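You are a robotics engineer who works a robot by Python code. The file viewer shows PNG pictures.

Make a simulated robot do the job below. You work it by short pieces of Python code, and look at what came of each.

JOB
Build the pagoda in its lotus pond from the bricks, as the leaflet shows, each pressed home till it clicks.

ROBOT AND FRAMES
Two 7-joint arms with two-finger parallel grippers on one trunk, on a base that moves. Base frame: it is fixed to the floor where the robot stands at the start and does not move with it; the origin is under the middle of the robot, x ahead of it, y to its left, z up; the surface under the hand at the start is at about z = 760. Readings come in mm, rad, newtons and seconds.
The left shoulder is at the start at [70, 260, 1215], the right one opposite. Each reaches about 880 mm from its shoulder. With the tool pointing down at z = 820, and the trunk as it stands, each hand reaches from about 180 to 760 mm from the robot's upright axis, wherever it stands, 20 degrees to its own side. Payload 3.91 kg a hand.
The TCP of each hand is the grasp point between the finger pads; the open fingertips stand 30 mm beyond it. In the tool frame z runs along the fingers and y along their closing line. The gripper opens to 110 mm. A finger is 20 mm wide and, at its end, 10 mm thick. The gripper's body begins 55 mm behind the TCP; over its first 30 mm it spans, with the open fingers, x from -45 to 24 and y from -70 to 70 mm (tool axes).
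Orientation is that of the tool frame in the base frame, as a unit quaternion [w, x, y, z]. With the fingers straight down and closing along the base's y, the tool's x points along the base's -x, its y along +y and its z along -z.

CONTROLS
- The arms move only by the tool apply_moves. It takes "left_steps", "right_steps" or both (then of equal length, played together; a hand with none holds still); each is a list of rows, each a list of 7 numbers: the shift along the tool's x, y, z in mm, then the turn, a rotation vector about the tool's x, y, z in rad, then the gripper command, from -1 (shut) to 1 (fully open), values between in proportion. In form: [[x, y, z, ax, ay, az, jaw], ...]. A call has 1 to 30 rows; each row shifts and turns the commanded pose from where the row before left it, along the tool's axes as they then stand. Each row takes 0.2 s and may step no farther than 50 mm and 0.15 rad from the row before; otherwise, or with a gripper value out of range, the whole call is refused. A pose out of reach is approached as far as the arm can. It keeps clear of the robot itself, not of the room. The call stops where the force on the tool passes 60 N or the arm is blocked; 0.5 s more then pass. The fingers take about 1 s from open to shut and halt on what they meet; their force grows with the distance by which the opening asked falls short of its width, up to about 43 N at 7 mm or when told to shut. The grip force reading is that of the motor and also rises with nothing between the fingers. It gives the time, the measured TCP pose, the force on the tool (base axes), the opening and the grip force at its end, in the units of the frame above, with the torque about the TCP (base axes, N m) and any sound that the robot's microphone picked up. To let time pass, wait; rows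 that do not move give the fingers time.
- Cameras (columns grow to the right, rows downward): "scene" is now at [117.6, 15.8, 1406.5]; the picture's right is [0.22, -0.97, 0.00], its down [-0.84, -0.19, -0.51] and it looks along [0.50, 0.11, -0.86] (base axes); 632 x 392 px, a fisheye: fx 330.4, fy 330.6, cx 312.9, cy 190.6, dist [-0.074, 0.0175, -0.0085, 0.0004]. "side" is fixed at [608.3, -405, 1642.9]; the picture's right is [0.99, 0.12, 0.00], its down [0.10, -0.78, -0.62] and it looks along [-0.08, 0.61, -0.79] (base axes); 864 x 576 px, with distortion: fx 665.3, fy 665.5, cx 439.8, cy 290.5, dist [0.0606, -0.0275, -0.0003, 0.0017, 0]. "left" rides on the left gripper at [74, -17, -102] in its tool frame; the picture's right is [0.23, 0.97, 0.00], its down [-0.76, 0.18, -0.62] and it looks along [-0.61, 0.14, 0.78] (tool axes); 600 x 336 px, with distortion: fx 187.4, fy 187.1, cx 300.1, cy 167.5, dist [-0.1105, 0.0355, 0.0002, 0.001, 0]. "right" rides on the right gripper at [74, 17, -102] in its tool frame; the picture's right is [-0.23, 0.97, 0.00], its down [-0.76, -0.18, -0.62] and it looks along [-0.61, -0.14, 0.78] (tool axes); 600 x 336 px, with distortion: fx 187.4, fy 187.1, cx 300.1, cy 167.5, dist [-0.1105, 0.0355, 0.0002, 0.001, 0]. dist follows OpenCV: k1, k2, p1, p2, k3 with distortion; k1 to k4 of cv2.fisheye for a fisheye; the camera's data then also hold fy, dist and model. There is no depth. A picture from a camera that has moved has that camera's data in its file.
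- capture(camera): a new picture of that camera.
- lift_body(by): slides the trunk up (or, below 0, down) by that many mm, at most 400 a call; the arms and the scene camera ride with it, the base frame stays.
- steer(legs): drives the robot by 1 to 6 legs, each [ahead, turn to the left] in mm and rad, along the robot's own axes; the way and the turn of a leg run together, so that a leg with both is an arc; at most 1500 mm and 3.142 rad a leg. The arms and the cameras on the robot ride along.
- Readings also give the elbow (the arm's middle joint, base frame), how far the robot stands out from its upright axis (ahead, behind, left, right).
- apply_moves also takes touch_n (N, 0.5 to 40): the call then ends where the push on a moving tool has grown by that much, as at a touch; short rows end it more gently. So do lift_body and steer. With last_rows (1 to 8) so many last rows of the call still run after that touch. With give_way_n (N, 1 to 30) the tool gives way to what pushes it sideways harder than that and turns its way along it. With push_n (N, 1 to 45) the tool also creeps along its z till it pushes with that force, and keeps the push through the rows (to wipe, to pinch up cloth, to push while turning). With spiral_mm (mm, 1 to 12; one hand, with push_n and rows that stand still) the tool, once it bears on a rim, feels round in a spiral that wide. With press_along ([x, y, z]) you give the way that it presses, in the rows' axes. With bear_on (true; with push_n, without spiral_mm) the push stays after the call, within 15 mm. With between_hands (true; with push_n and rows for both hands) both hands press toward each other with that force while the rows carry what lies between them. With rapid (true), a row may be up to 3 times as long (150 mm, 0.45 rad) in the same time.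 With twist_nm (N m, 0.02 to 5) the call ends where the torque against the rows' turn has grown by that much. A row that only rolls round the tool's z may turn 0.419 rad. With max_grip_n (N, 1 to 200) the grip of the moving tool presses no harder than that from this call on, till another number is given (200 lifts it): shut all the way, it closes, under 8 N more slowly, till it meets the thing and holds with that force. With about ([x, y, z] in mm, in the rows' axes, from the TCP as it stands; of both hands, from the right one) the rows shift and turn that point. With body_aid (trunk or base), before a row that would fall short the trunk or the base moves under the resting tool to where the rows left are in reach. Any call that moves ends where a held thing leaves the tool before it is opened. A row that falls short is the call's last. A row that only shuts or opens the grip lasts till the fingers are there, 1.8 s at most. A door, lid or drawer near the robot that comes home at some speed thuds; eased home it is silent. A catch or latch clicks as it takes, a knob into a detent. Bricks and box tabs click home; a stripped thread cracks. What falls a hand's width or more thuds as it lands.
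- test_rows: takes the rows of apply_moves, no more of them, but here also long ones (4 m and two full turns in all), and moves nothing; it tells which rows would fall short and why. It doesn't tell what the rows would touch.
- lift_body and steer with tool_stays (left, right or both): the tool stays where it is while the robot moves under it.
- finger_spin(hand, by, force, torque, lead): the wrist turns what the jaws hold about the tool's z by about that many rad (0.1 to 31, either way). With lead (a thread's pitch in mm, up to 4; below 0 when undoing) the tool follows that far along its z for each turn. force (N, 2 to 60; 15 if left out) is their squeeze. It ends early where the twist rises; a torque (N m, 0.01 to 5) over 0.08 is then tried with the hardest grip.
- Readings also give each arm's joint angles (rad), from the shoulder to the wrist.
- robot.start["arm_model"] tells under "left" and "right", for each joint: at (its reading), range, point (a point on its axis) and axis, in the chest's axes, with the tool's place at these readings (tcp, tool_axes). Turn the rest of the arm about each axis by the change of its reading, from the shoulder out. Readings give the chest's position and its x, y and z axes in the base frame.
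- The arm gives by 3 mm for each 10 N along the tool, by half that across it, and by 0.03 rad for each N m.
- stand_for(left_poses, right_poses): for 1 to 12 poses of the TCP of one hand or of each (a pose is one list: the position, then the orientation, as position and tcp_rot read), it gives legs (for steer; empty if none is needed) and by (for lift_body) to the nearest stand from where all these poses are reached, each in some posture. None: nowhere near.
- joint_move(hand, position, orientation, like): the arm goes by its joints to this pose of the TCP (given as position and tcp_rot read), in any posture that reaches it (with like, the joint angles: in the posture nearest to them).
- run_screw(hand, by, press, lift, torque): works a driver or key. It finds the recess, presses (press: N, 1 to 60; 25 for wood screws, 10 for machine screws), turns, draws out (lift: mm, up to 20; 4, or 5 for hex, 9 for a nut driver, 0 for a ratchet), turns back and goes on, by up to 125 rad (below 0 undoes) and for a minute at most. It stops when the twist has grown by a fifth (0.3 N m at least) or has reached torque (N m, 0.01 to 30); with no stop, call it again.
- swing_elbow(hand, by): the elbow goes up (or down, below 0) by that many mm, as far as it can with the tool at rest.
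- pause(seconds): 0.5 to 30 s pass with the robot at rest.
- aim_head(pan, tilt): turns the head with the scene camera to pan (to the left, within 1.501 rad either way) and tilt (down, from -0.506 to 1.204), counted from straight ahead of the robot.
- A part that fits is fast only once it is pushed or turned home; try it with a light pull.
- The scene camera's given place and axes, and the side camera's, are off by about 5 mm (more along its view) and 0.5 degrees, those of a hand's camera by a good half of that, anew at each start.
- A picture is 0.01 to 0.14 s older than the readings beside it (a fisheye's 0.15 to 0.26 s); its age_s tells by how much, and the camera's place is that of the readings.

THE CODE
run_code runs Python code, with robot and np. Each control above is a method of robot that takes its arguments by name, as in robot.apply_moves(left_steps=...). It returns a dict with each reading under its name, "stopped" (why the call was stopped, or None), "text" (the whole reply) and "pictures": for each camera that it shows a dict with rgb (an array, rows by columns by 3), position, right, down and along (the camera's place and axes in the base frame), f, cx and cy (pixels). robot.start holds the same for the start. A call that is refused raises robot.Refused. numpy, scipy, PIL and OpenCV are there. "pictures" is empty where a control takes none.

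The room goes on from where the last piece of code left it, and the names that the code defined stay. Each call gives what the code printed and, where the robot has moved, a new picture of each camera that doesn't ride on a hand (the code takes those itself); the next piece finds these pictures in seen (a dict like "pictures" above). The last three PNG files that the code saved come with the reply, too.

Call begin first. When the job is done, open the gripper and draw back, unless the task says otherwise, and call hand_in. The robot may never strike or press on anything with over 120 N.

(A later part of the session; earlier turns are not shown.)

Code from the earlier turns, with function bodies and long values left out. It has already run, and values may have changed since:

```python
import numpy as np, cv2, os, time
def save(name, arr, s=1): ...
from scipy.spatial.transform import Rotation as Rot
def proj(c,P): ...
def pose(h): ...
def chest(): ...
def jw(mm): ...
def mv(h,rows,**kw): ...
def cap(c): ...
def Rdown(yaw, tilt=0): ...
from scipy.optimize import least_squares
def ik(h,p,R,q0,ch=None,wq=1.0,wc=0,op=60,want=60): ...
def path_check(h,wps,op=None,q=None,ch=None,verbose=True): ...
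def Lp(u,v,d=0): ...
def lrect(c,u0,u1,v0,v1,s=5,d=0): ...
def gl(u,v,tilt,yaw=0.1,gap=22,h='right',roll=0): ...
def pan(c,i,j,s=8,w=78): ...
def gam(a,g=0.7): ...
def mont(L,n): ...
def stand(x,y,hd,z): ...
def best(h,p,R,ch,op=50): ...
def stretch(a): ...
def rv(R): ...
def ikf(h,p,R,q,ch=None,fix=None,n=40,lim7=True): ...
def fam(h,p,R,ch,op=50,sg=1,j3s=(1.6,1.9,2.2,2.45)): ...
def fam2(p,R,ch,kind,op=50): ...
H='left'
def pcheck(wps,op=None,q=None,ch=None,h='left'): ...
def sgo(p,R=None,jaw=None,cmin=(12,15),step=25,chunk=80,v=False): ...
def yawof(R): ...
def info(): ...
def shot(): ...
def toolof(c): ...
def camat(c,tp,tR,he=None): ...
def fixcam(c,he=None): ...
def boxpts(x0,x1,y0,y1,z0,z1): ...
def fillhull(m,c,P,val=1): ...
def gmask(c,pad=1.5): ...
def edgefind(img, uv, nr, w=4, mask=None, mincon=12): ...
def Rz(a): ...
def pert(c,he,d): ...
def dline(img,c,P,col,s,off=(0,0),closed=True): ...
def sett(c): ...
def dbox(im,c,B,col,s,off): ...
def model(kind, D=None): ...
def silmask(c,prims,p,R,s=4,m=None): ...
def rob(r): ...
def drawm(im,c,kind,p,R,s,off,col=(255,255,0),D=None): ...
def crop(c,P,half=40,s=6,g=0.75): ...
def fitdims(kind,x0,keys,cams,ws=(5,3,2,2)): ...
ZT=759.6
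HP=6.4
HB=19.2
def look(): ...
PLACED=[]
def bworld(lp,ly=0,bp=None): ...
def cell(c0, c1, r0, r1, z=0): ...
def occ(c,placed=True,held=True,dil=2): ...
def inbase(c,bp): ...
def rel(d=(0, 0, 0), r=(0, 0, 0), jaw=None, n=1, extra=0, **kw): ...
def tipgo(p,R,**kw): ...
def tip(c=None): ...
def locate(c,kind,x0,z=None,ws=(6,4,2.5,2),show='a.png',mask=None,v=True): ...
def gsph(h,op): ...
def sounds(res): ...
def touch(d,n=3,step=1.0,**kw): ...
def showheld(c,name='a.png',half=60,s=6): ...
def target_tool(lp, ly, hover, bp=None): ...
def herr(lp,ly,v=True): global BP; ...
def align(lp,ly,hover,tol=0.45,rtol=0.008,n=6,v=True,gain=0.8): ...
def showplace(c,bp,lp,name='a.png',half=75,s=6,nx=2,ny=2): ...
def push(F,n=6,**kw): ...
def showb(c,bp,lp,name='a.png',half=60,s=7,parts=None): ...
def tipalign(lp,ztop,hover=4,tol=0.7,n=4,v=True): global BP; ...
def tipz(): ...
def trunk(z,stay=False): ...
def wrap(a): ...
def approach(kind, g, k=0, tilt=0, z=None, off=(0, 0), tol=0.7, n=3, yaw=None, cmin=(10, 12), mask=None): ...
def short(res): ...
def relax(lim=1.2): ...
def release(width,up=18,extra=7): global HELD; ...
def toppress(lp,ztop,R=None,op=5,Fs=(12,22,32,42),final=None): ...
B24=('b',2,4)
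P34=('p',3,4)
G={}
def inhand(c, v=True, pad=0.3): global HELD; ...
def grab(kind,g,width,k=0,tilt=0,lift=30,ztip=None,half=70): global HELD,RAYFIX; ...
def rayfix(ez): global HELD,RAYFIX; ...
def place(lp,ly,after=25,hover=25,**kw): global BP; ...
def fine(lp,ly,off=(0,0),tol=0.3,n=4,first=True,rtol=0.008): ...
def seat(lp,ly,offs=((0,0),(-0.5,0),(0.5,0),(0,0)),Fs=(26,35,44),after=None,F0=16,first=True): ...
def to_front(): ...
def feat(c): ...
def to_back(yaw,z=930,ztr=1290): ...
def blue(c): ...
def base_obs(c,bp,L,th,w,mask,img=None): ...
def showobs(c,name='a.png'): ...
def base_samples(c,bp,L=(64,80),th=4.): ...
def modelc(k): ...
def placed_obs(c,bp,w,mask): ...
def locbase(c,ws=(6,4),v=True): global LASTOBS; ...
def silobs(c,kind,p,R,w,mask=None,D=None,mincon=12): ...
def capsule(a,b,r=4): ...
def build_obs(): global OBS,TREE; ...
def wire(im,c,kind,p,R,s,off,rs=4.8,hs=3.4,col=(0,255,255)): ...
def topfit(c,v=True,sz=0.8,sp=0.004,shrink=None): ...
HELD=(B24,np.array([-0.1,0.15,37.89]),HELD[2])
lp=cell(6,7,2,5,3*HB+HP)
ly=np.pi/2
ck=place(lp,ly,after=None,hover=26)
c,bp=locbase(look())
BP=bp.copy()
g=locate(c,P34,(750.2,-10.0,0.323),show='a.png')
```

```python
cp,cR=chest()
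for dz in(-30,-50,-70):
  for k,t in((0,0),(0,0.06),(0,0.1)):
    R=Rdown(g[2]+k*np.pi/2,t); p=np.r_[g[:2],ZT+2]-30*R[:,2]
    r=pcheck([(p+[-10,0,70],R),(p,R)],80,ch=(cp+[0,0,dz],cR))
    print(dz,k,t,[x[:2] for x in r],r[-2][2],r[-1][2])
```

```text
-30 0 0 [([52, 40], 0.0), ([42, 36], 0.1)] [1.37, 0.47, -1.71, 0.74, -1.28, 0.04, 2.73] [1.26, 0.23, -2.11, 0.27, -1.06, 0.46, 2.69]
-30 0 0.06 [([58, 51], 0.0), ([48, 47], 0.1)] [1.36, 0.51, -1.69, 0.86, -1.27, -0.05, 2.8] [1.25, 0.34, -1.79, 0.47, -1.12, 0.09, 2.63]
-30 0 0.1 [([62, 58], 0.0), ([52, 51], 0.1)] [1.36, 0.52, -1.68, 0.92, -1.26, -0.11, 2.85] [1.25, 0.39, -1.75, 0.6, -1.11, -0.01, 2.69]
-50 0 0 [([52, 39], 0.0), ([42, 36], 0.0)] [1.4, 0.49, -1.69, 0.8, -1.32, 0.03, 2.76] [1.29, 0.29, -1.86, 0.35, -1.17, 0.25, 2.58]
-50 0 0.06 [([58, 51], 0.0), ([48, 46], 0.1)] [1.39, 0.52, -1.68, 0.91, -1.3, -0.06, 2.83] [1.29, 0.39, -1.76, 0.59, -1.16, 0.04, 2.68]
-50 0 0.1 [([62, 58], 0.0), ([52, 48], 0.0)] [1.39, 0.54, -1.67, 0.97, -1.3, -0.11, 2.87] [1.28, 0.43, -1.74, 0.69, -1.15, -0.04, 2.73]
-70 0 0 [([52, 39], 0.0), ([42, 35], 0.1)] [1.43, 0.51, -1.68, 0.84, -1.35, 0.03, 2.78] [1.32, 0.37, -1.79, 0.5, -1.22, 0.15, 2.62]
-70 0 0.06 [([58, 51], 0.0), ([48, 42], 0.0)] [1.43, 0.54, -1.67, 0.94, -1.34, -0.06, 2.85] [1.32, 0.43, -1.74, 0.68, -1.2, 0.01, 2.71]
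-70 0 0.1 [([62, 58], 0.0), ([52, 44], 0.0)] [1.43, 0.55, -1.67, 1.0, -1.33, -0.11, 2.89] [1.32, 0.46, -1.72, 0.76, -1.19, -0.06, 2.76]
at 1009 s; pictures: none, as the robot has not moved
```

```python
sgo((700,60,935),Rdown(0.05),jaw=jw(82),v=True)
sgo((730,0,880),Rdown(0.15),v=True)
trunk(1235,stay=True); info()
g,c=approach(P34,g,k=0,tilt=0.04,z=45,off=(-6,0)); info()
g,c=approach(P34,g,k=0,tilt=0.04,z=18,off=(-6,0))
mv(H,[[0,0,0,0,0,0,jw(76)]]*2)
g,c=approach(P34,g,k=0,tilt=0.04,z=5,off=(-6,0)); g=locate(c,P34,g,show='a.png'); info()
```

```text
pos [700.3, 60.9, 935.7] yaw 0.048 clear (75, 68) q [1.47, 0.78, -1.75, 1.31, -1.32, -0.0, 2.7] F [0.1, -0.9, 0.5] op 81.7 chestz 1296.9
pos [729.5, -0.4, 881.0] yaw 0.144 clear (60, 50) q [1.38, 0.52, -1.78, 0.87, -1.23, 0.06, 2.65] F [-0.9, 0.3, 0.2] op 81.7 chestz 1297.3
pos [729.7, 0.6, 882.5] yaw 0.144 clear (59, 50) q [1.48, 0.57, -1.77, 1.0, -1.32, 0.06, 2.71] F [0.0, 0.4, 0.0] op 81.7 chestz 1239.4
approach: part [749.408, -9.022, 0.323] tip [743.4 -11.3 804.6]
pos [742.2, -11.8, 834.0] yaw 0.329 clear (52, 48) q [1.39, 0.49, -1.75, 0.83, -1.24, 0.02, 2.81] F [0.9, 0.1, -1.2] op 81.7 chestz 1239.3
approach: part [750.167, -8.548, 0.324] tip [744.8 -10.4 777.8]
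approach: part [749.455, -9.438, 0.321] tip [743.5 -11.5 764.2]
part [749.461, -9.435, 0.322] n 80 res 0.22
pos [742.8, -11.2, 793.9] yaw 0.323 clear (52, 48) q [1.32, 0.43, -1.78, 0.68, -1.18, 0.05, 2.74] F [-0.1, -0.8, -0.6] op 75.3 chestz 1238.6
at 1021 s; pictures: scene, side, a.png
```

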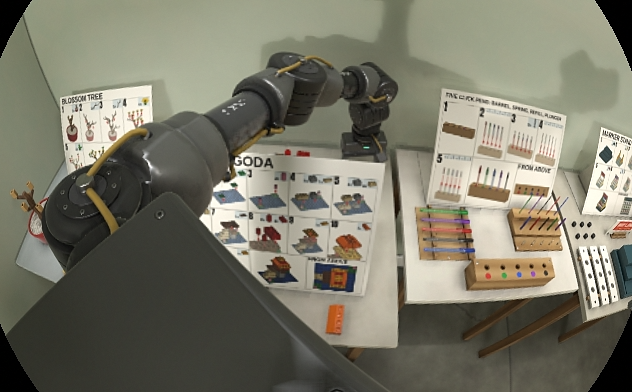

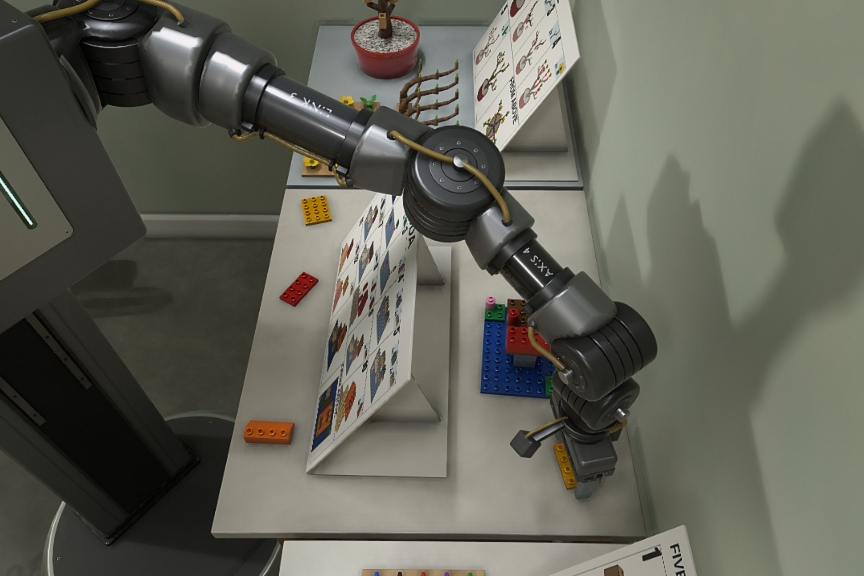

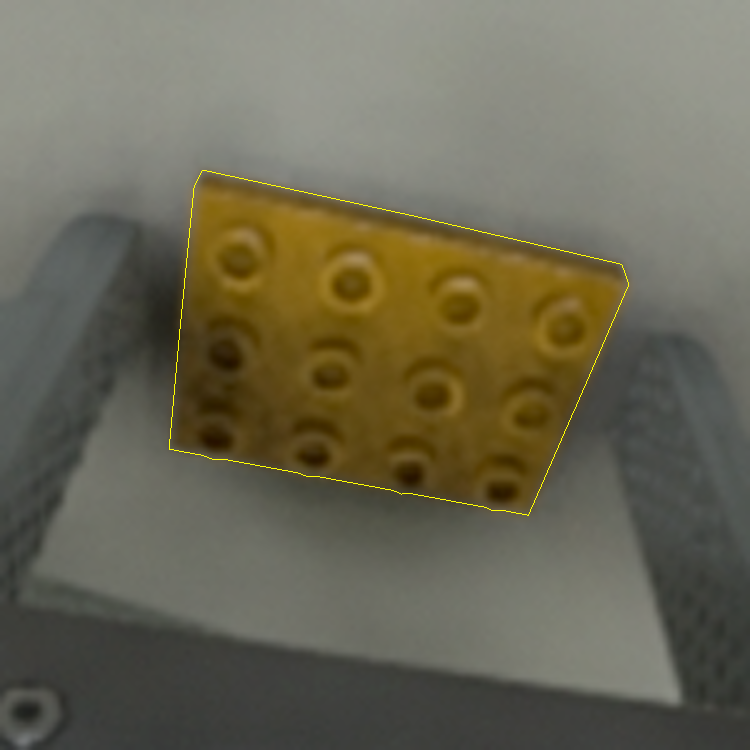

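```python
def plategrab(kind,g,width,k,tilt=0,rise=1.5,lift=40,half=70):
    res=touch(8,3); print(short(res)); F=relax(0.8); c=look(); print(F,'tip',tip(c))
    z0=pose(H)[0][2]
    for i in range(3):
        d=rise-(pose(H)[0][2]-z0)
        if d<0.4: break
        rel((0,0,d),extra=1)
    z1=pose(H)[0][2]; print('rose',z1-z0,tip(look()))
    return grab(kind,g,width,k=k,tilt=tilt,lift=lift,ztip=z1-z0+10*abs(np.sin(tilt)),half=half)
g=plategrab(P34,g,64,0,0.04); print(HELD)
p_,R_n=topfit(look()); info()
```

```text
F [0.3, 1.1, -0.6] T [-0.02, -0.02, -0.02] [] stopped in row 7 (left hand): the force on the tool changed by as much as was asked; the c
[-0.24  0.11  0.54] tip [743.46 -11.84 760.12]
rose 1.8999999999999773 [743.64 -11.07 761.7 ]
opening 62.7 grip 43.0 F [-0.8, -0.7, -0.1]
part [749.803, -9.03, 0.325] n 56 res 0.22
in hand [-6.07  0.22 32.51] rot dev [-0.7 -0.9 -1.8]
lifted: opening 62.7 F [0.4, 0.3, -0.5] None
in hand refit [-5.92  0.07 -0.  ] n 57 near 20 0.09 far 32 0.38
(('p', 3, 4), array([-5.92,  0.15, 32.51]), array([[-1.  ,  0.  , -0.04],
       [ 0.  ,  1.  ,  0.  ],
       [ 0.04,  0.  , -1.  ]]))
topfit p [-3.17 -0.01 32.16] dpitch -0.0024 dyaw 0.0005 bias -0.12 sd [0.34 0.2  0.61] [(12, -2.15), (6, 0.0), (39, -0.2), (3, 0.16)]
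pos [742.4, -12.8, 830.9] yaw 0.323 clear (52, 45) q [1.37, 0.48, -1.73, 0.78, -1.26, 0.01, 2.77] F [0.4, 0.3, -0.5] op 62.7 chestz 1238.6
at 1027 s; pictures: scene, side, a.png
```

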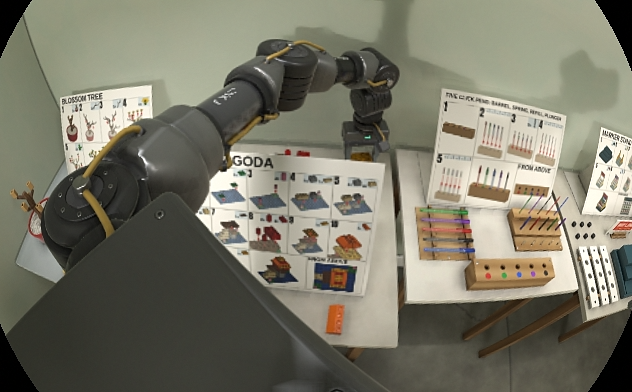

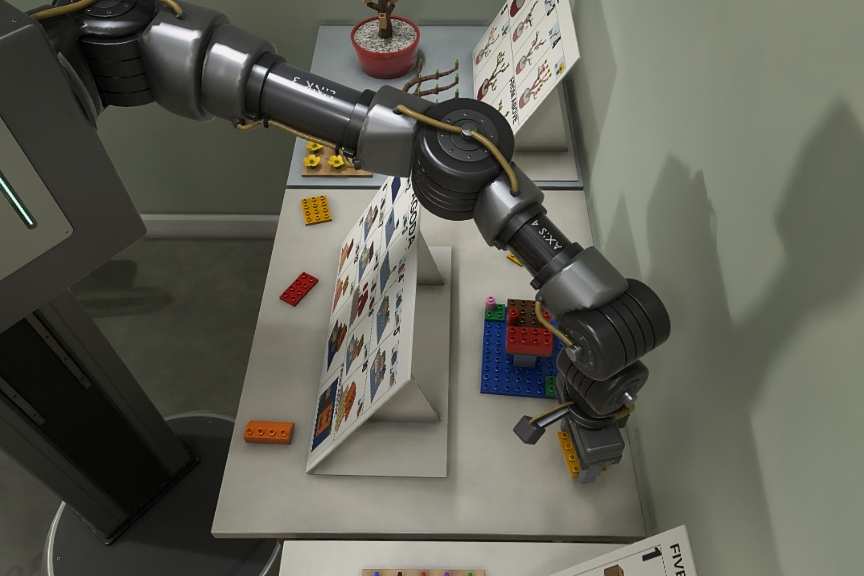

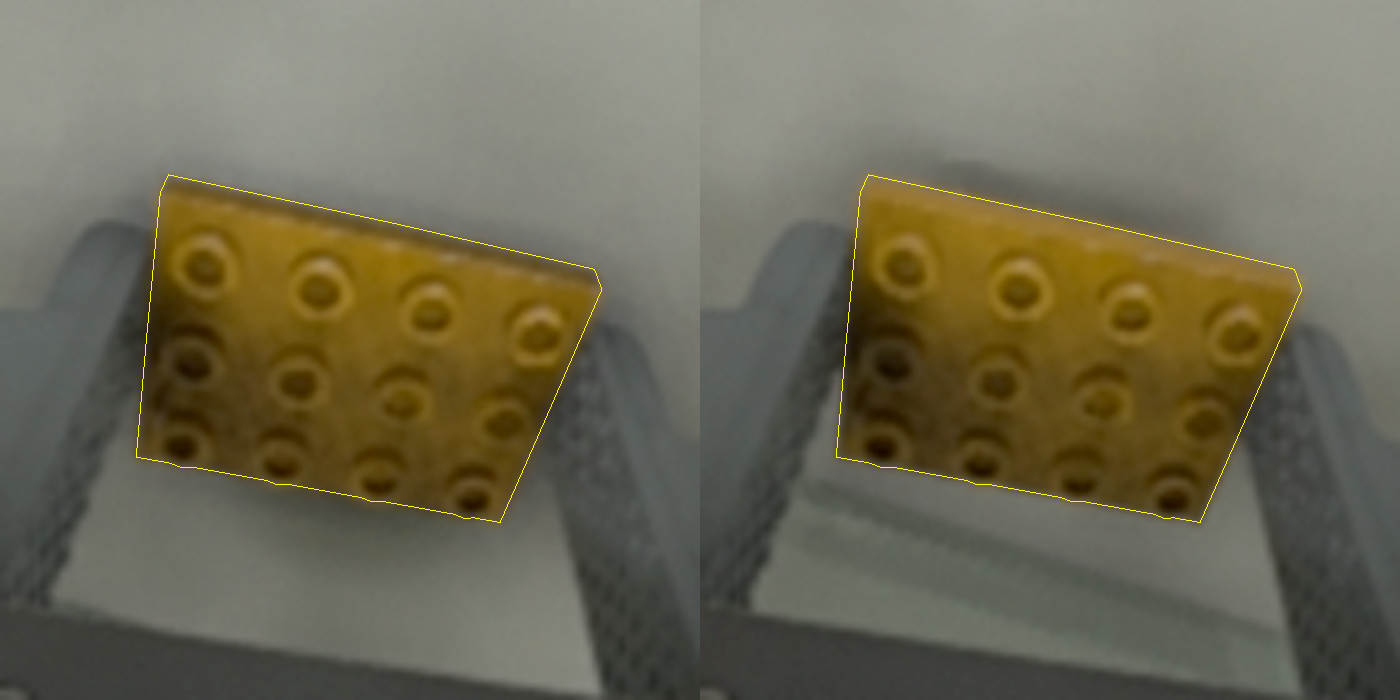

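```python
sgo((730,0,900),Rdown(0.1,0.04),v=True); trunk(1295,stay=True)
sgo((715,40,945),Rdown(0.05,0.04)); sgo((690,150,945),Rdown(0.05,0.04),v=True)
lp=cell(4,7,4,6,4*HB+HP); ly=0; print(lp)
c,bp=locbase(look(),ws=(7,5,3,2)); showobs(c,'c.png'); print(bp-BP); BP=bp.copy()
ck=place(lp,ly,after=None,hover=24,F0=12,Fs=(19,26,34)); print(ck)
```

```text
pos [730.8, 2.0, 901.2] yaw 0.094 clear (61, 57) q [1.51, 0.6, -1.77, 1.08, -1.32, 0.03, 2.7] F [-0.2, 0.9, -0.3] op 62.7 chestz 1244.1
pos [688.8, 149.3, 946.4] yaw 0.056 clear (72, 74) q [1.48, 1.02, -1.74, 1.52, -1.31, -0.07, 2.67] F [0.6, -0.4, -0.4] op 62.7 chestz 1295.8
[ 24.  -16.   83.2]
base [668.48 166.44] yaw 0.0409 dz -0.24 n [1, 14, 8, 16] 171 res 0.16 0.24 sd [0.19 0.14]
[ 0.51  0.59  0.   -0.  ]
pos [686.0, 151.0, 903.3] yaw 0.046 clear (66, 75) q [1.39, 1.0, -1.75, 1.47, -1.22, -0.1, 2.63] F [0.3, 0.6, 0.3] op 62.7 chestz 1295.8
base [668.61 166.43] yaw 0.0429 dz -0.12 n [0, 16, 0, 17] 138 res 0.14 0.29 sd [0.15 0.12]
base [668.6  166.46] yaw 0.0427 dz -0.16 n [0, 16, 0, 17] 137 res 0.14 0.31 sd [0.15 0.12]
   err [-0.2   0.06 21.73] rot mrad [ 0.7 -1.   2.5]
   touch err [-0.46 -0.4   3.27] tool [ 0.47 -0.38] [ 1.3 -1.5 -5.7]
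   touch err [0.94 0.03 2.73] tool [-0.94 -0.01] [ 0.7 -1.   1.6]
try (0, 0) F [0.2, 2.0, 11.3] T [-0.03, 0.04, -0.02] []  err [ 1.04 -0.14  1.93] tool [-1.03 -0.19] [-0.  -3.8  2.1]
base [668.2  166.74] yaw 0.0442 dz -0.26 n [0, 13, 0, 16] 130 res 0.18 0.33 sd [0.12 0.1 ]
19 F [0.3, 3.1, 19.3] T [-0.01, 0.1, -0.05] ['heard: click']  err [ 0.94 -0.14 -0.63] tool [-0.94 -0.18] [-1.  -5.   1.5]
True
at 1044 s; pictures: scene, side, c.png, b.png, a.png
```

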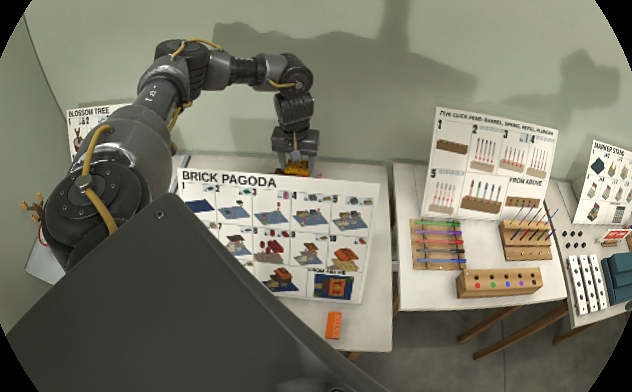

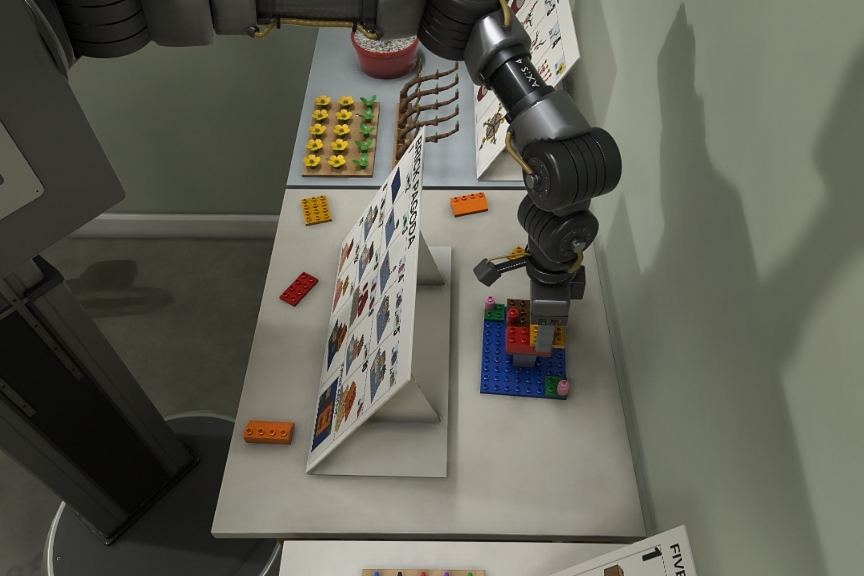

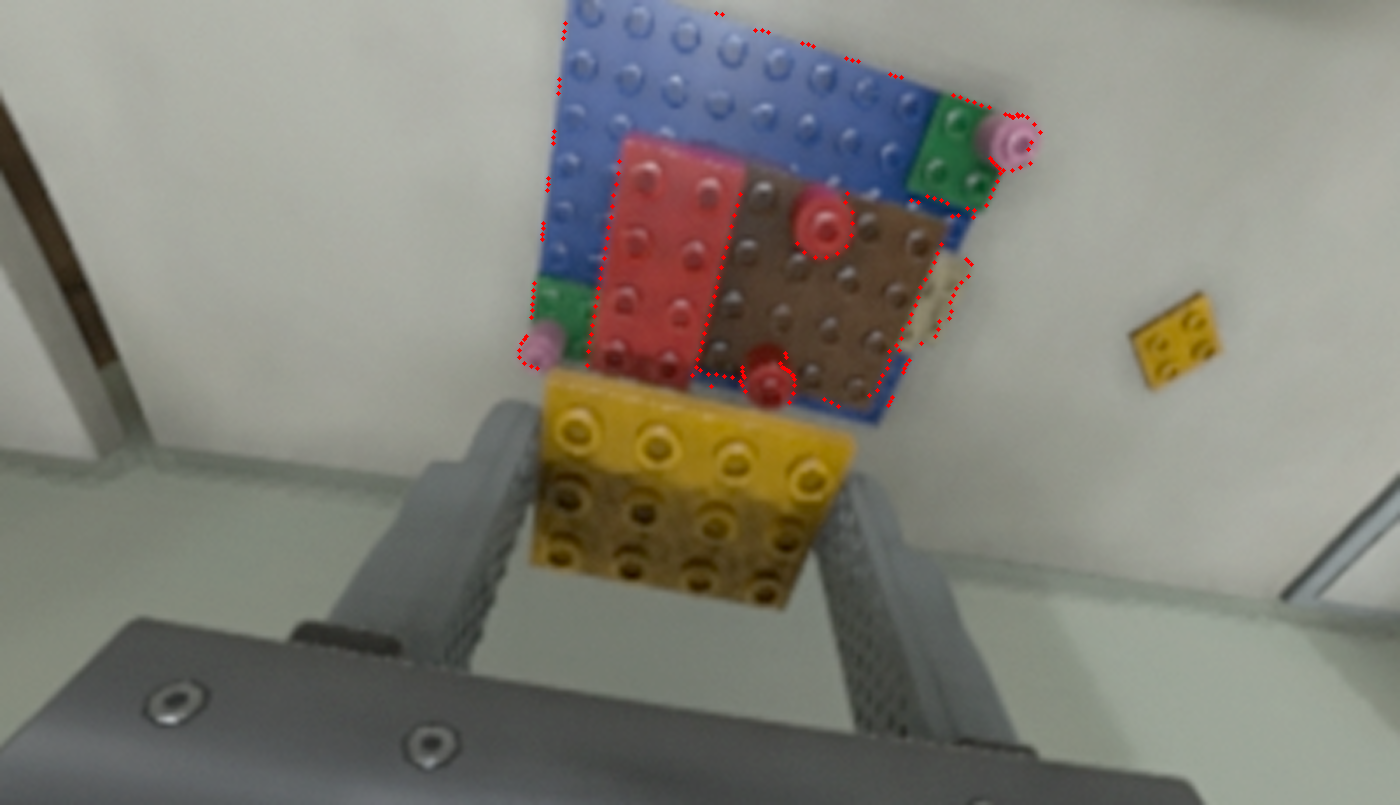

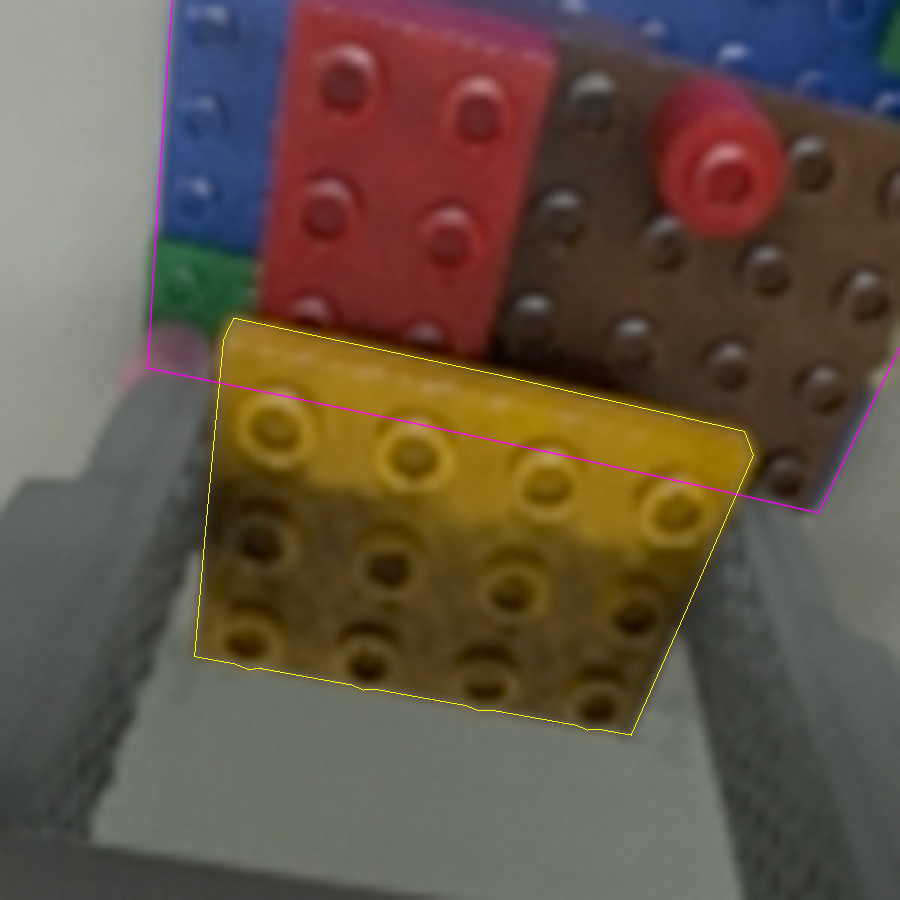

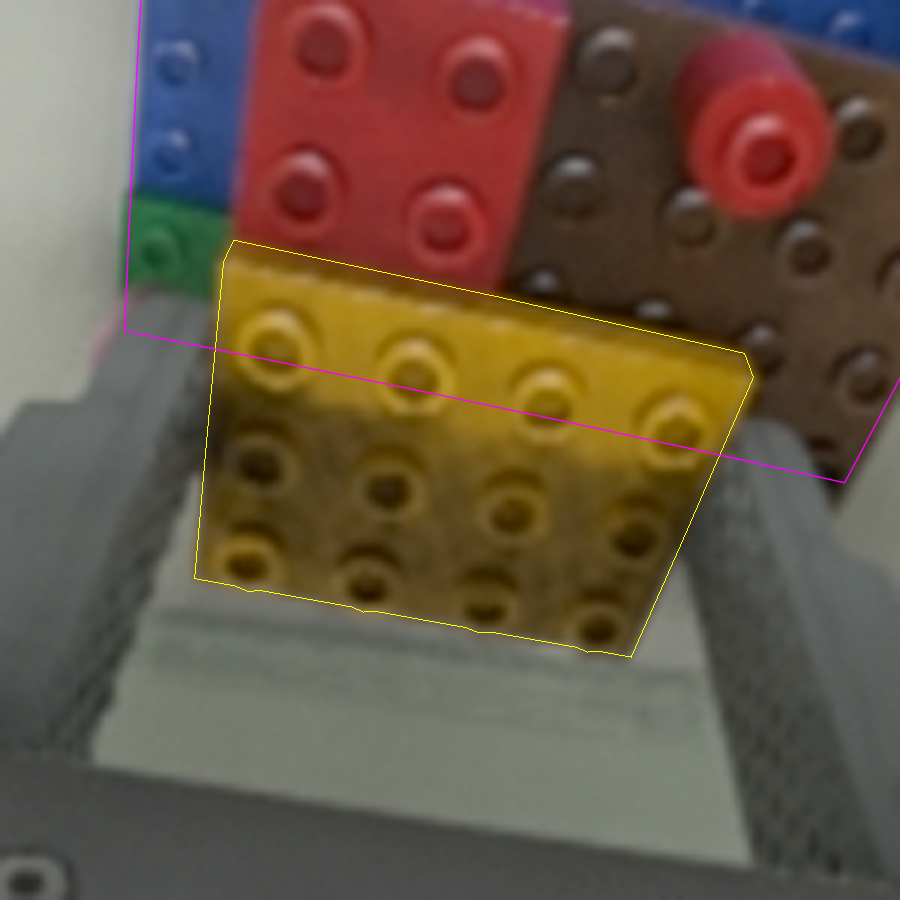

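```python
res=push(24,5); print(short(res),herr(lp,ly,False)[0])
release(64,up=40); PLACED.append(('yelA',P34,lp,0))
sgo((665,250,960),Rdown(-1.2),jaw=jw(80),v=True); sgo((600,430,950),Rdown(-2.3),v=True)
g=G['yelB']; cp,cR=chest()
R=Rdown(g[2]-np.pi); p=np.r_[g[:2],ZT+2]-30*R[:,2]
for dz in(0,60,120):
    r=pcheck([((480,452,955),Rdown(-2.4)),((385,440,940),Rdown(-2.4)),(p+[0,0,110],R),(p,R)],80,ch=(cp+[0,0,dz],cR))
    print(dz,[x[:2] for x in r],r[-2][2],r[-1][2]); print(fam2(p,R,(cp+[0,0,dz],cR),'out',80))
```

```text
F [-0.6, 3.3, 22.6] T [0.02, 0.1, -0.1] []  [ 0.97 -0.13 -0.8 ]
release [ 0.35 -0.89  2.38] F [0.4, -0.9, 0.1] T [0.02, -0.03, 0.01] [] 
up F [-0.3, 0.5, 0.1] T [-0.01, 0.02, 0.04] [] 
pos [666.7, 248.5, 960.4] yaw -1.205 clear (71, 80) q [1.54, 1.25, -1.8, 1.6, -1.32, -0.02, 1.26] F [0.0, 0.4, -0.2] op 79.6 chestz 1298.3
pos [599.9, 429.2, 950.8] yaw -2.306 clear (59, 124) q [1.49, 1.65, -1.79, 1.62, -1.27, -0.01, -0.22] F [0.8, 0.8, -0.2] op 79.6 chestz 1292.3
0 [([39, 94], 0.0), ([26, 93], 0.0), ([41, 113], 0.0), ([44, 118], 0.0)] [1.54, 2.39, -2.25, 2.39, -1.03, -0.47, -0.76] [1.93, 2.52, -2.55, 2.09, -1.01, -0.61, -1.1]
[(118, [-0.21, 1.55, -1.6, 2.11, 0.28, -0.54, -0.77]), (118, [0.08, 1.55, -1.9, 2.11, 0.29, -0.54, -0.77]), (118, [0.38, 1.55, -2.2, 2.11, 0.3, -0.54, -0.77]), (118, [0.62, 1.54, -2.45, 2.11, 0.31, -0.54, -0.77])]
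60 [([39, 96], 0.0), ([26, 93], 0.0), ([41, 113], 0.1), ([48, 117], 34.9)] [1.63, 2.31, -2.53, 2.24, -0.79, -0.55, -0.91] [2.08, 2.55, -2.55, 1.89, -1.11, -0.57, -1.2]
[(118, [-0.16, 1.41, -1.6, 1.93, 0.22, -0.51, -0.73]), (118, [0.09, 1.4, -1.9, 1.93, 0.27, -0.51, -0.71]), (118, [0.34, 1.38, -2.2, 1.93, 0.33, -0.52, -0.68]), (118, [0.53, 1.34, -2.45, 1.92, 0.39, -0.53, -0.64])]
120 [([39, 96], 0.0), ([26, 93], 0.0), ([41, 113], 0.0), ([44, 118], 0.0)] [0.68, 1.5, -2.55, 2.08, 0.34, -0.54, -0.74] [0.49, 1.15, -2.52, 1.71, 0.44, -0.5, -0.48]
[(118, [-0.13, 1.26, -1.6, 1.72, 0.18, -0.45, -0.7]), (118, [0.09, 1.25, -1.9, 1.72, 0.25, -0.46, -0.64]), (118, [0.3, 1.22, -2.2, 1.72, 0.33, -0.48, -0.57]), (118, [0.46, 1.17, -2.45, 1.71, 0.41, -0.49, -0.5])]
at 1062 s; pictures: scene, side
```

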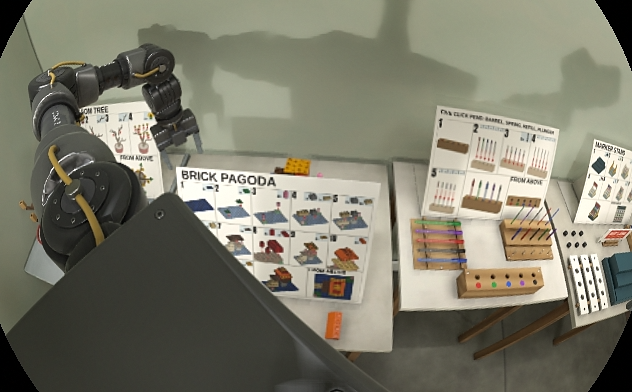

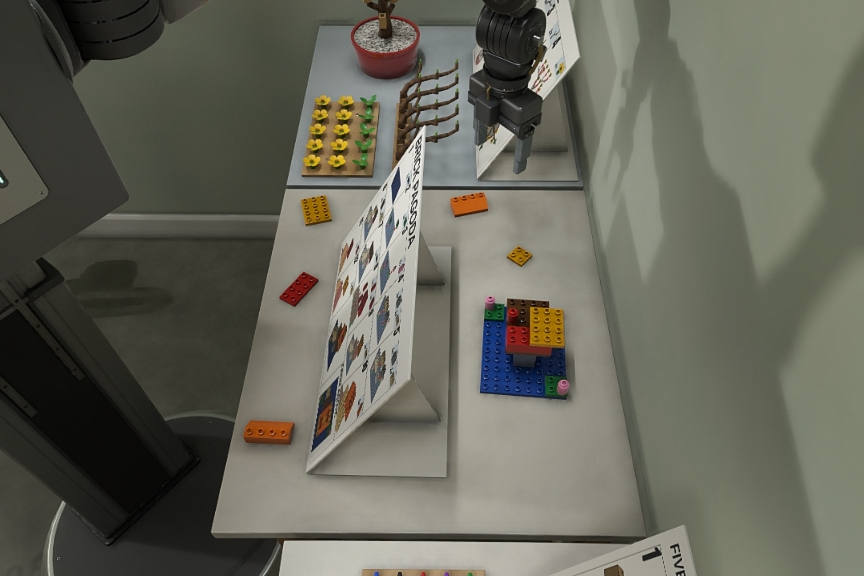

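```python
trunk(1410,stay=True); info()
sgo((480,452,955),Rdown(-2.4),v=True)
sgo((385,440,930),Rdown(-2.3),v=True)
sgo((300,425,880),Rdown(-2.6),v=True)
print(pcheck([(p+[0,0,50],R),(p,R)],80))
c=look(); g=locate(c,P34,G['yelB'],show='a.png'); save('b.png',gam(c['rgb']),2)
```

```text
pos [599.2, 428.7, 949.7] yaw -2.303 clear (60, 123) q [1.35, 1.47, -2.15, 1.45, -0.77, 0.06, -0.17] F [-0.4, -1.0, 0.5] op 79.6 chestz 1411.4
pos [479.5, 451.4, 954.4] yaw -2.403 clear (38, 96) q [1.25, 1.73, -2.16, 1.8, -0.67, -0.13, -0.29] F [0.4, 0.5, -0.2] op 79.6 chestz 1411.4
pos [385.4, 441.0, 928.6] yaw -2.303 clear (36, 102) q [0.99, 1.69, -2.31, 1.96, -0.26, -0.3, -0.19] F [-0.2, 0.8, -0.5] op 79.6 chestz 1419.8
pos [300.4, 427.0, 878.5] yaw -2.601 clear (56, 137) q [0.67, 1.46, -2.46, 1.97, 0.24, -0.48, -0.51] F [0.7, -0.7, -0.3] op 79.6 chestz 1414.1
[([57, 138], 0.0, [0.55, 1.3, -2.5, 1.88, 0.41, -0.52, -0.61]), ([44, 118], 0.0, [0.47, 1.15, -2.47, 1.71, 0.42, -0.49, -0.49])]
part [274.672, 421.913, 0.4] n 88 res 0.18
at 1070 s; pictures: scene, side, a.png, b.png
```

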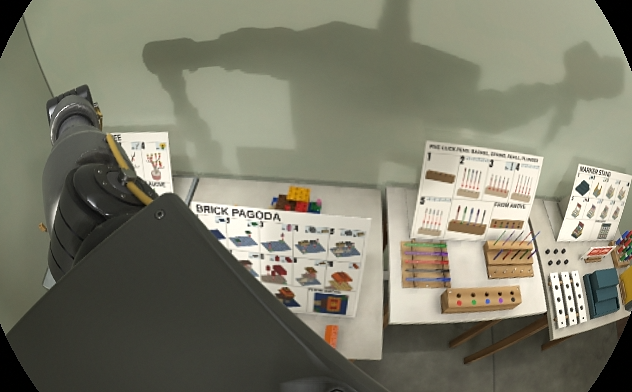

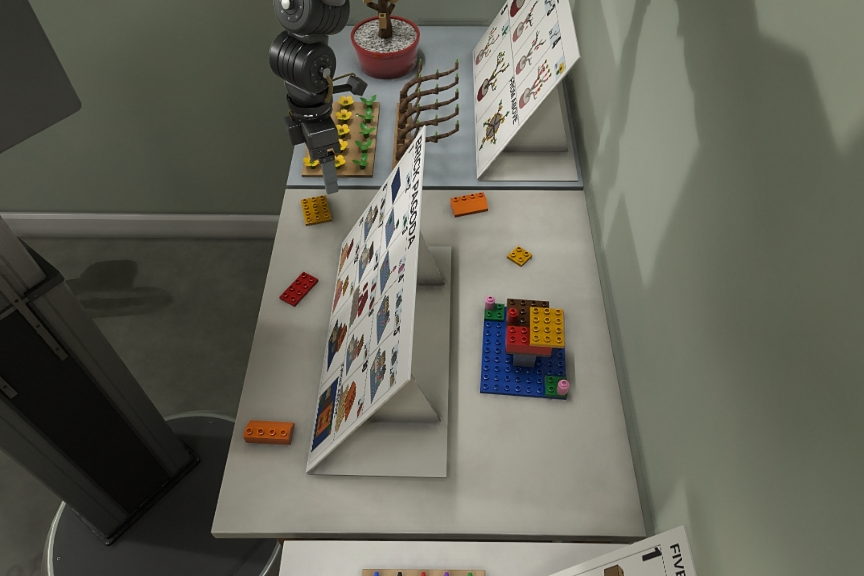

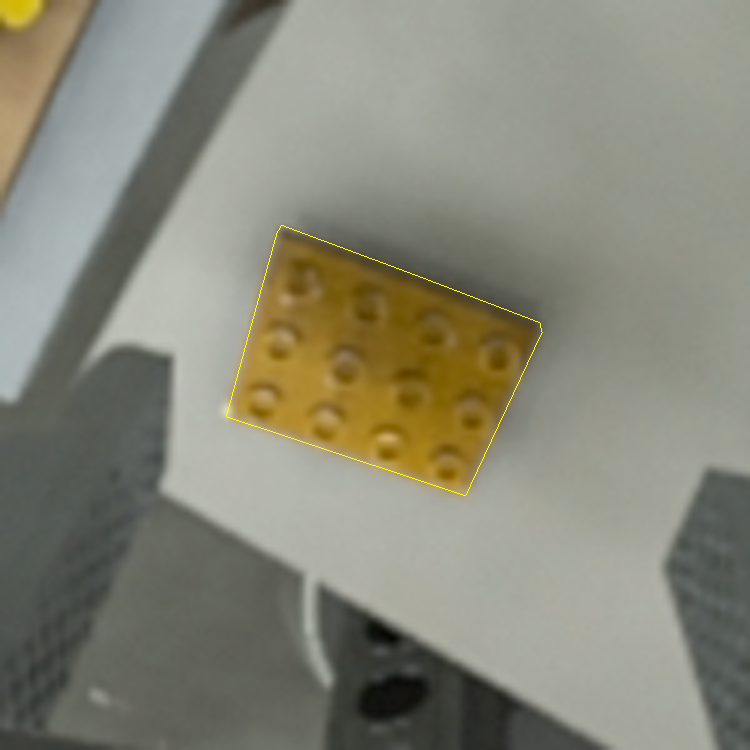

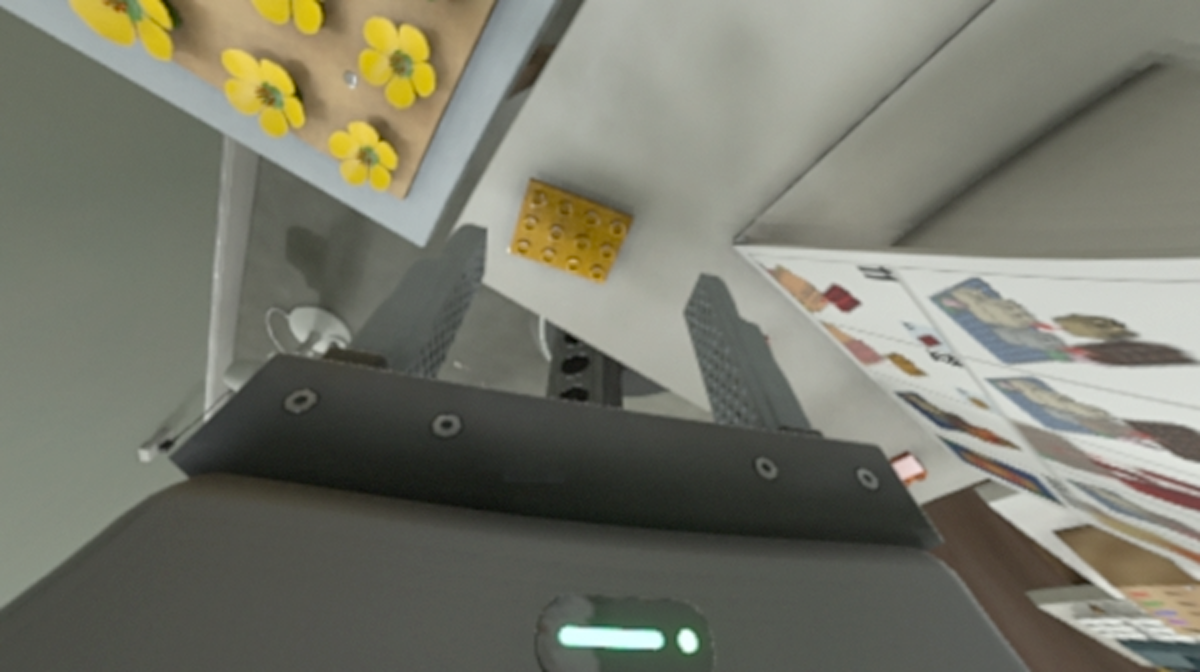

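```python
g,c=approach(P34,g,k=-2,z=40,off=(6,0)); info()
g,c=approach(P34,g,k=-2,z=18,off=(6,0))
mv(H,[[0,0,0,0,0,0,jw(75)]]*2)
g,c=approach(P34,g,k=-2,z=5,off=(6,0)); info()
g=plategrab(P34,g,64,-2,0); print(HELD); info()
```

```text
approach: part [275.631, 422.319, 0.398] tip [281.3 425.  800.1]
pos [280.9, 424.8, 830.0] yaw -2.751 clear (54, 131) q [0.39, 1.31, -2.27, 1.83, 0.33, -0.5, -0.62] F [0.4, 0.5, 0.3] op 79.6 chestz 1416.6
approach: part [275.096, 422.295, 0.397] tip [280.6 424.2 776.9]
approach: part [276.189, 422.541, 0.397] tip [281.5 424.8 764.8]
pos [280.8, 424.9, 794.6] yaw -2.751 clear (44, 116) q [0.27, 1.24, -2.14, 1.7, 0.3, -0.45, -0.58] F [0.0, -0.9, 0.3] op 74.6 chestz 1416.7
F [-1.1, -0.8, 0.0] T [0.01, 0.01, -0.02] [] stopped in row 7 (left hand): the force on the tool changed by as much as was asked; the c
[-0.28 -0.24  0.39] tip [282.25 425.14 760.26]
rose 1.7000000000000455 [281.65 424.56 761.29]
opening 62.7 grip 42.9 F [-0.2, -0.8, 0.6]
part [276.278, 422.125, 0.374] n 48 res 0.51
in hand [-5.57  0.23 31.9 ] rot dev [-5.1 -0.3 18.1]
lifted: opening 62.7 F [-0.9, -0.3, 0.1] None
in hand refit [-7.03  0.05 -0.  ] n 46 near 10 0.62 far 30 0.54
(('p', 3, 4), array([-7.03,  0.15, 31.9 ]), array([[ 1.,  0.,  0.],
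       [ 0., -1.,  0.],
       [ 0.,  0., -1.]]))
pos [281.1, 425.0, 832.1] yaw -2.749 clear (61, 131) q [0.29, 1.33, -2.13, 1.84, 0.29, -0.49, -0.64] F [-0.9, -0.3, 0.1] op 62.7 chestz 1416.7
at 1082 s; pictures: scene, side, a.png
```

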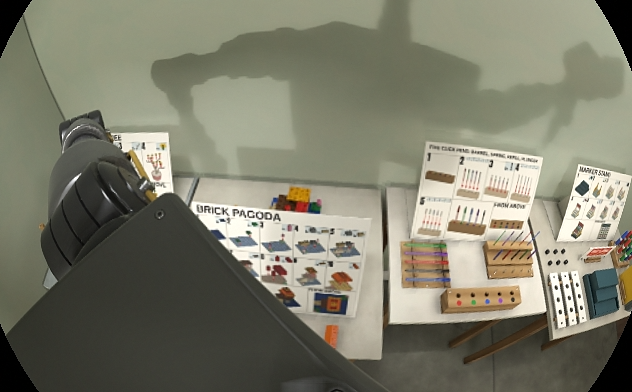

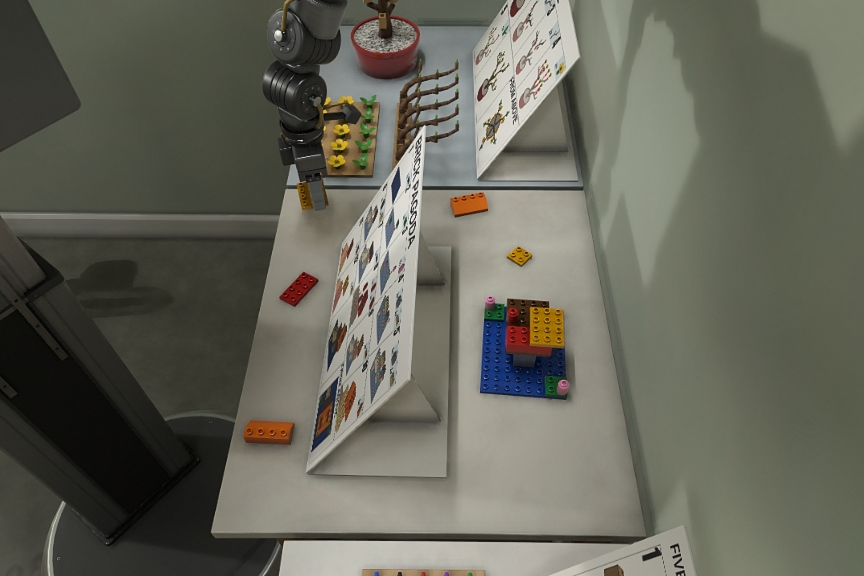

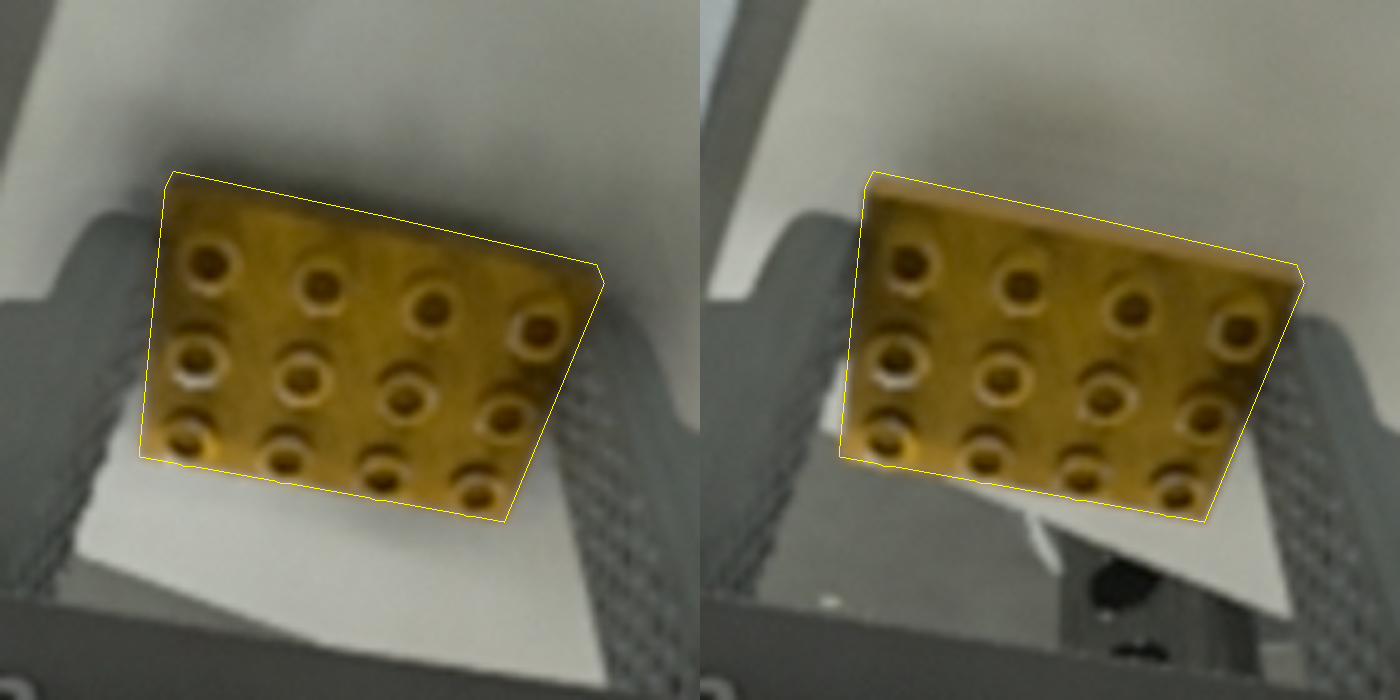

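```python
sgo((300,428,885),Rdown(-2.6)); sgo((385,442,935),Rdown(-2.3),v=True); sgo((480,452,955),Rdown(-2.4),v=True); sgo((600,425,950),Rdown(-2.6),v=True)
trunk(1300,stay=True); info()
def inhand2(c,sz=0.7,sp=0.003,bias=0.15):
    kind,p,R=HELD; ct=camat(c,np.zeros(3),np.eye(3)); m=gmask(c,0.3); E=model(kind)[1]; x=np.zeros(5)
    def PR(y): return p+y[:3],Rot.from_rotvec([0,y[3],y[4]]).as_matrix()@R
    for w in(3,2,2):
        i,uv,nr=silobs(ct,kind,*PR(x),w,m)
        def f(y):
            pp,RR=PR(y); return np.r_[rob((((proj(ct,pp+E[i]@RR.T)-uv)*nr).sum(1)-bias)/0.3)*0.6,y[0]/2,y[1]/0.3,y[2]/sz,y[3]/sp,y[4]/0.005]
        s=least_squares(f,x,x_scale=[1,1,1,.01,.01]); x=s.x
    pp,RR=PR(x); rr=((proj(ct,pp+E[i]@RR.T)-uv)*nr).sum(1)
    print('inhand2',pp,'pitch %.4f yaw %.4f'%tuple(x[3:]),[(nm,int(k.sum()),round(float(np.median(rr[k])),2)) for nm,k in(('near',nr[:,1]<-.6),('far',nr[:,1]>.6),('l',nr[:,0]<-.6),('r',nr[:,0]>.6)) if k.any()])
    return pp,RR
c=look(); inhand2(c); inhand2(c,sz=0.05); CHROMA=True; inhand2(c); inhand2(c,sz=0.05); CHROMA=False
im,off=crop(camat(c,np.zeros(3),np.eye(3)),HELD[1],60,10); wire(im,camat(c,np.zeros(3),np.eye(3)),P34,HELD[1],HELD[2],10,off,hs=3.9); save('a.png',im)
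```

```text
pos [385.2, 442.1, 934.4] yaw -2.297 clear (38, 106) q [0.5, 1.69, -1.87, 1.98, -0.2, -0.3, -0.15] F [-0.3, 0.4, -0.8] op 62.7 chestz 1416.7
pos [480.6, 449.9, 953.1] yaw -2.396 clear (39, 96) q [0.59, 1.69, -1.65, 1.8, -0.51, -0.11, -0.23] F [0.0, -1.1, 0.2] op 62.7 chestz 1415.9
pos [599.6, 424.7, 949.8] yaw -2.603 clear (62, 122) q [0.72, 1.48, -1.44, 1.44, -0.86, 0.01, -0.52] F [0.3, 0.4, 0.0] op 62.7 chestz 1416.2
pos [598.6, 424.1, 950.9] yaw -2.601 clear (61, 123) q [0.98, 1.64, -1.36, 1.63, -1.19, 0.02, -0.49] F [-0.2, -0.5, -0.4] op 62.7 chestz 1300.0
inhand2 [-7.47  0.11 32.3 ] pitch 0.0003 yaw -0.0004 [('near', 20, 0.19), ('far', 29, 1.2), ('l', 1, 0.03), ('r', 5, 0.04)]
inhand2 [-7.27  0.14 31.91] pitch 0.0009 yaw -0.0003 [('near', 20, 0.23), ('far', 28, 1.42), ('l', 1, 0.07), ('r', 5, 0.07)]
inhand2 [-8.29  0.18 33.  ] pitch 0.0012 yaw 0.0004 [('near', 20, 0.23), ('far', 31, 1.28), ('l', 1, -0.56), ('r', 5, -0.21)]
inhand2 [-7.81  0.08 31.91] pitch 0.0017 yaw 0.0013 [('near', 20, 0.27), ('far', 30, 1.62), ('l', 1, -0.23), ('r', 5, 0.14)]
at 1092 s; pictures: scene, side, a.png
```

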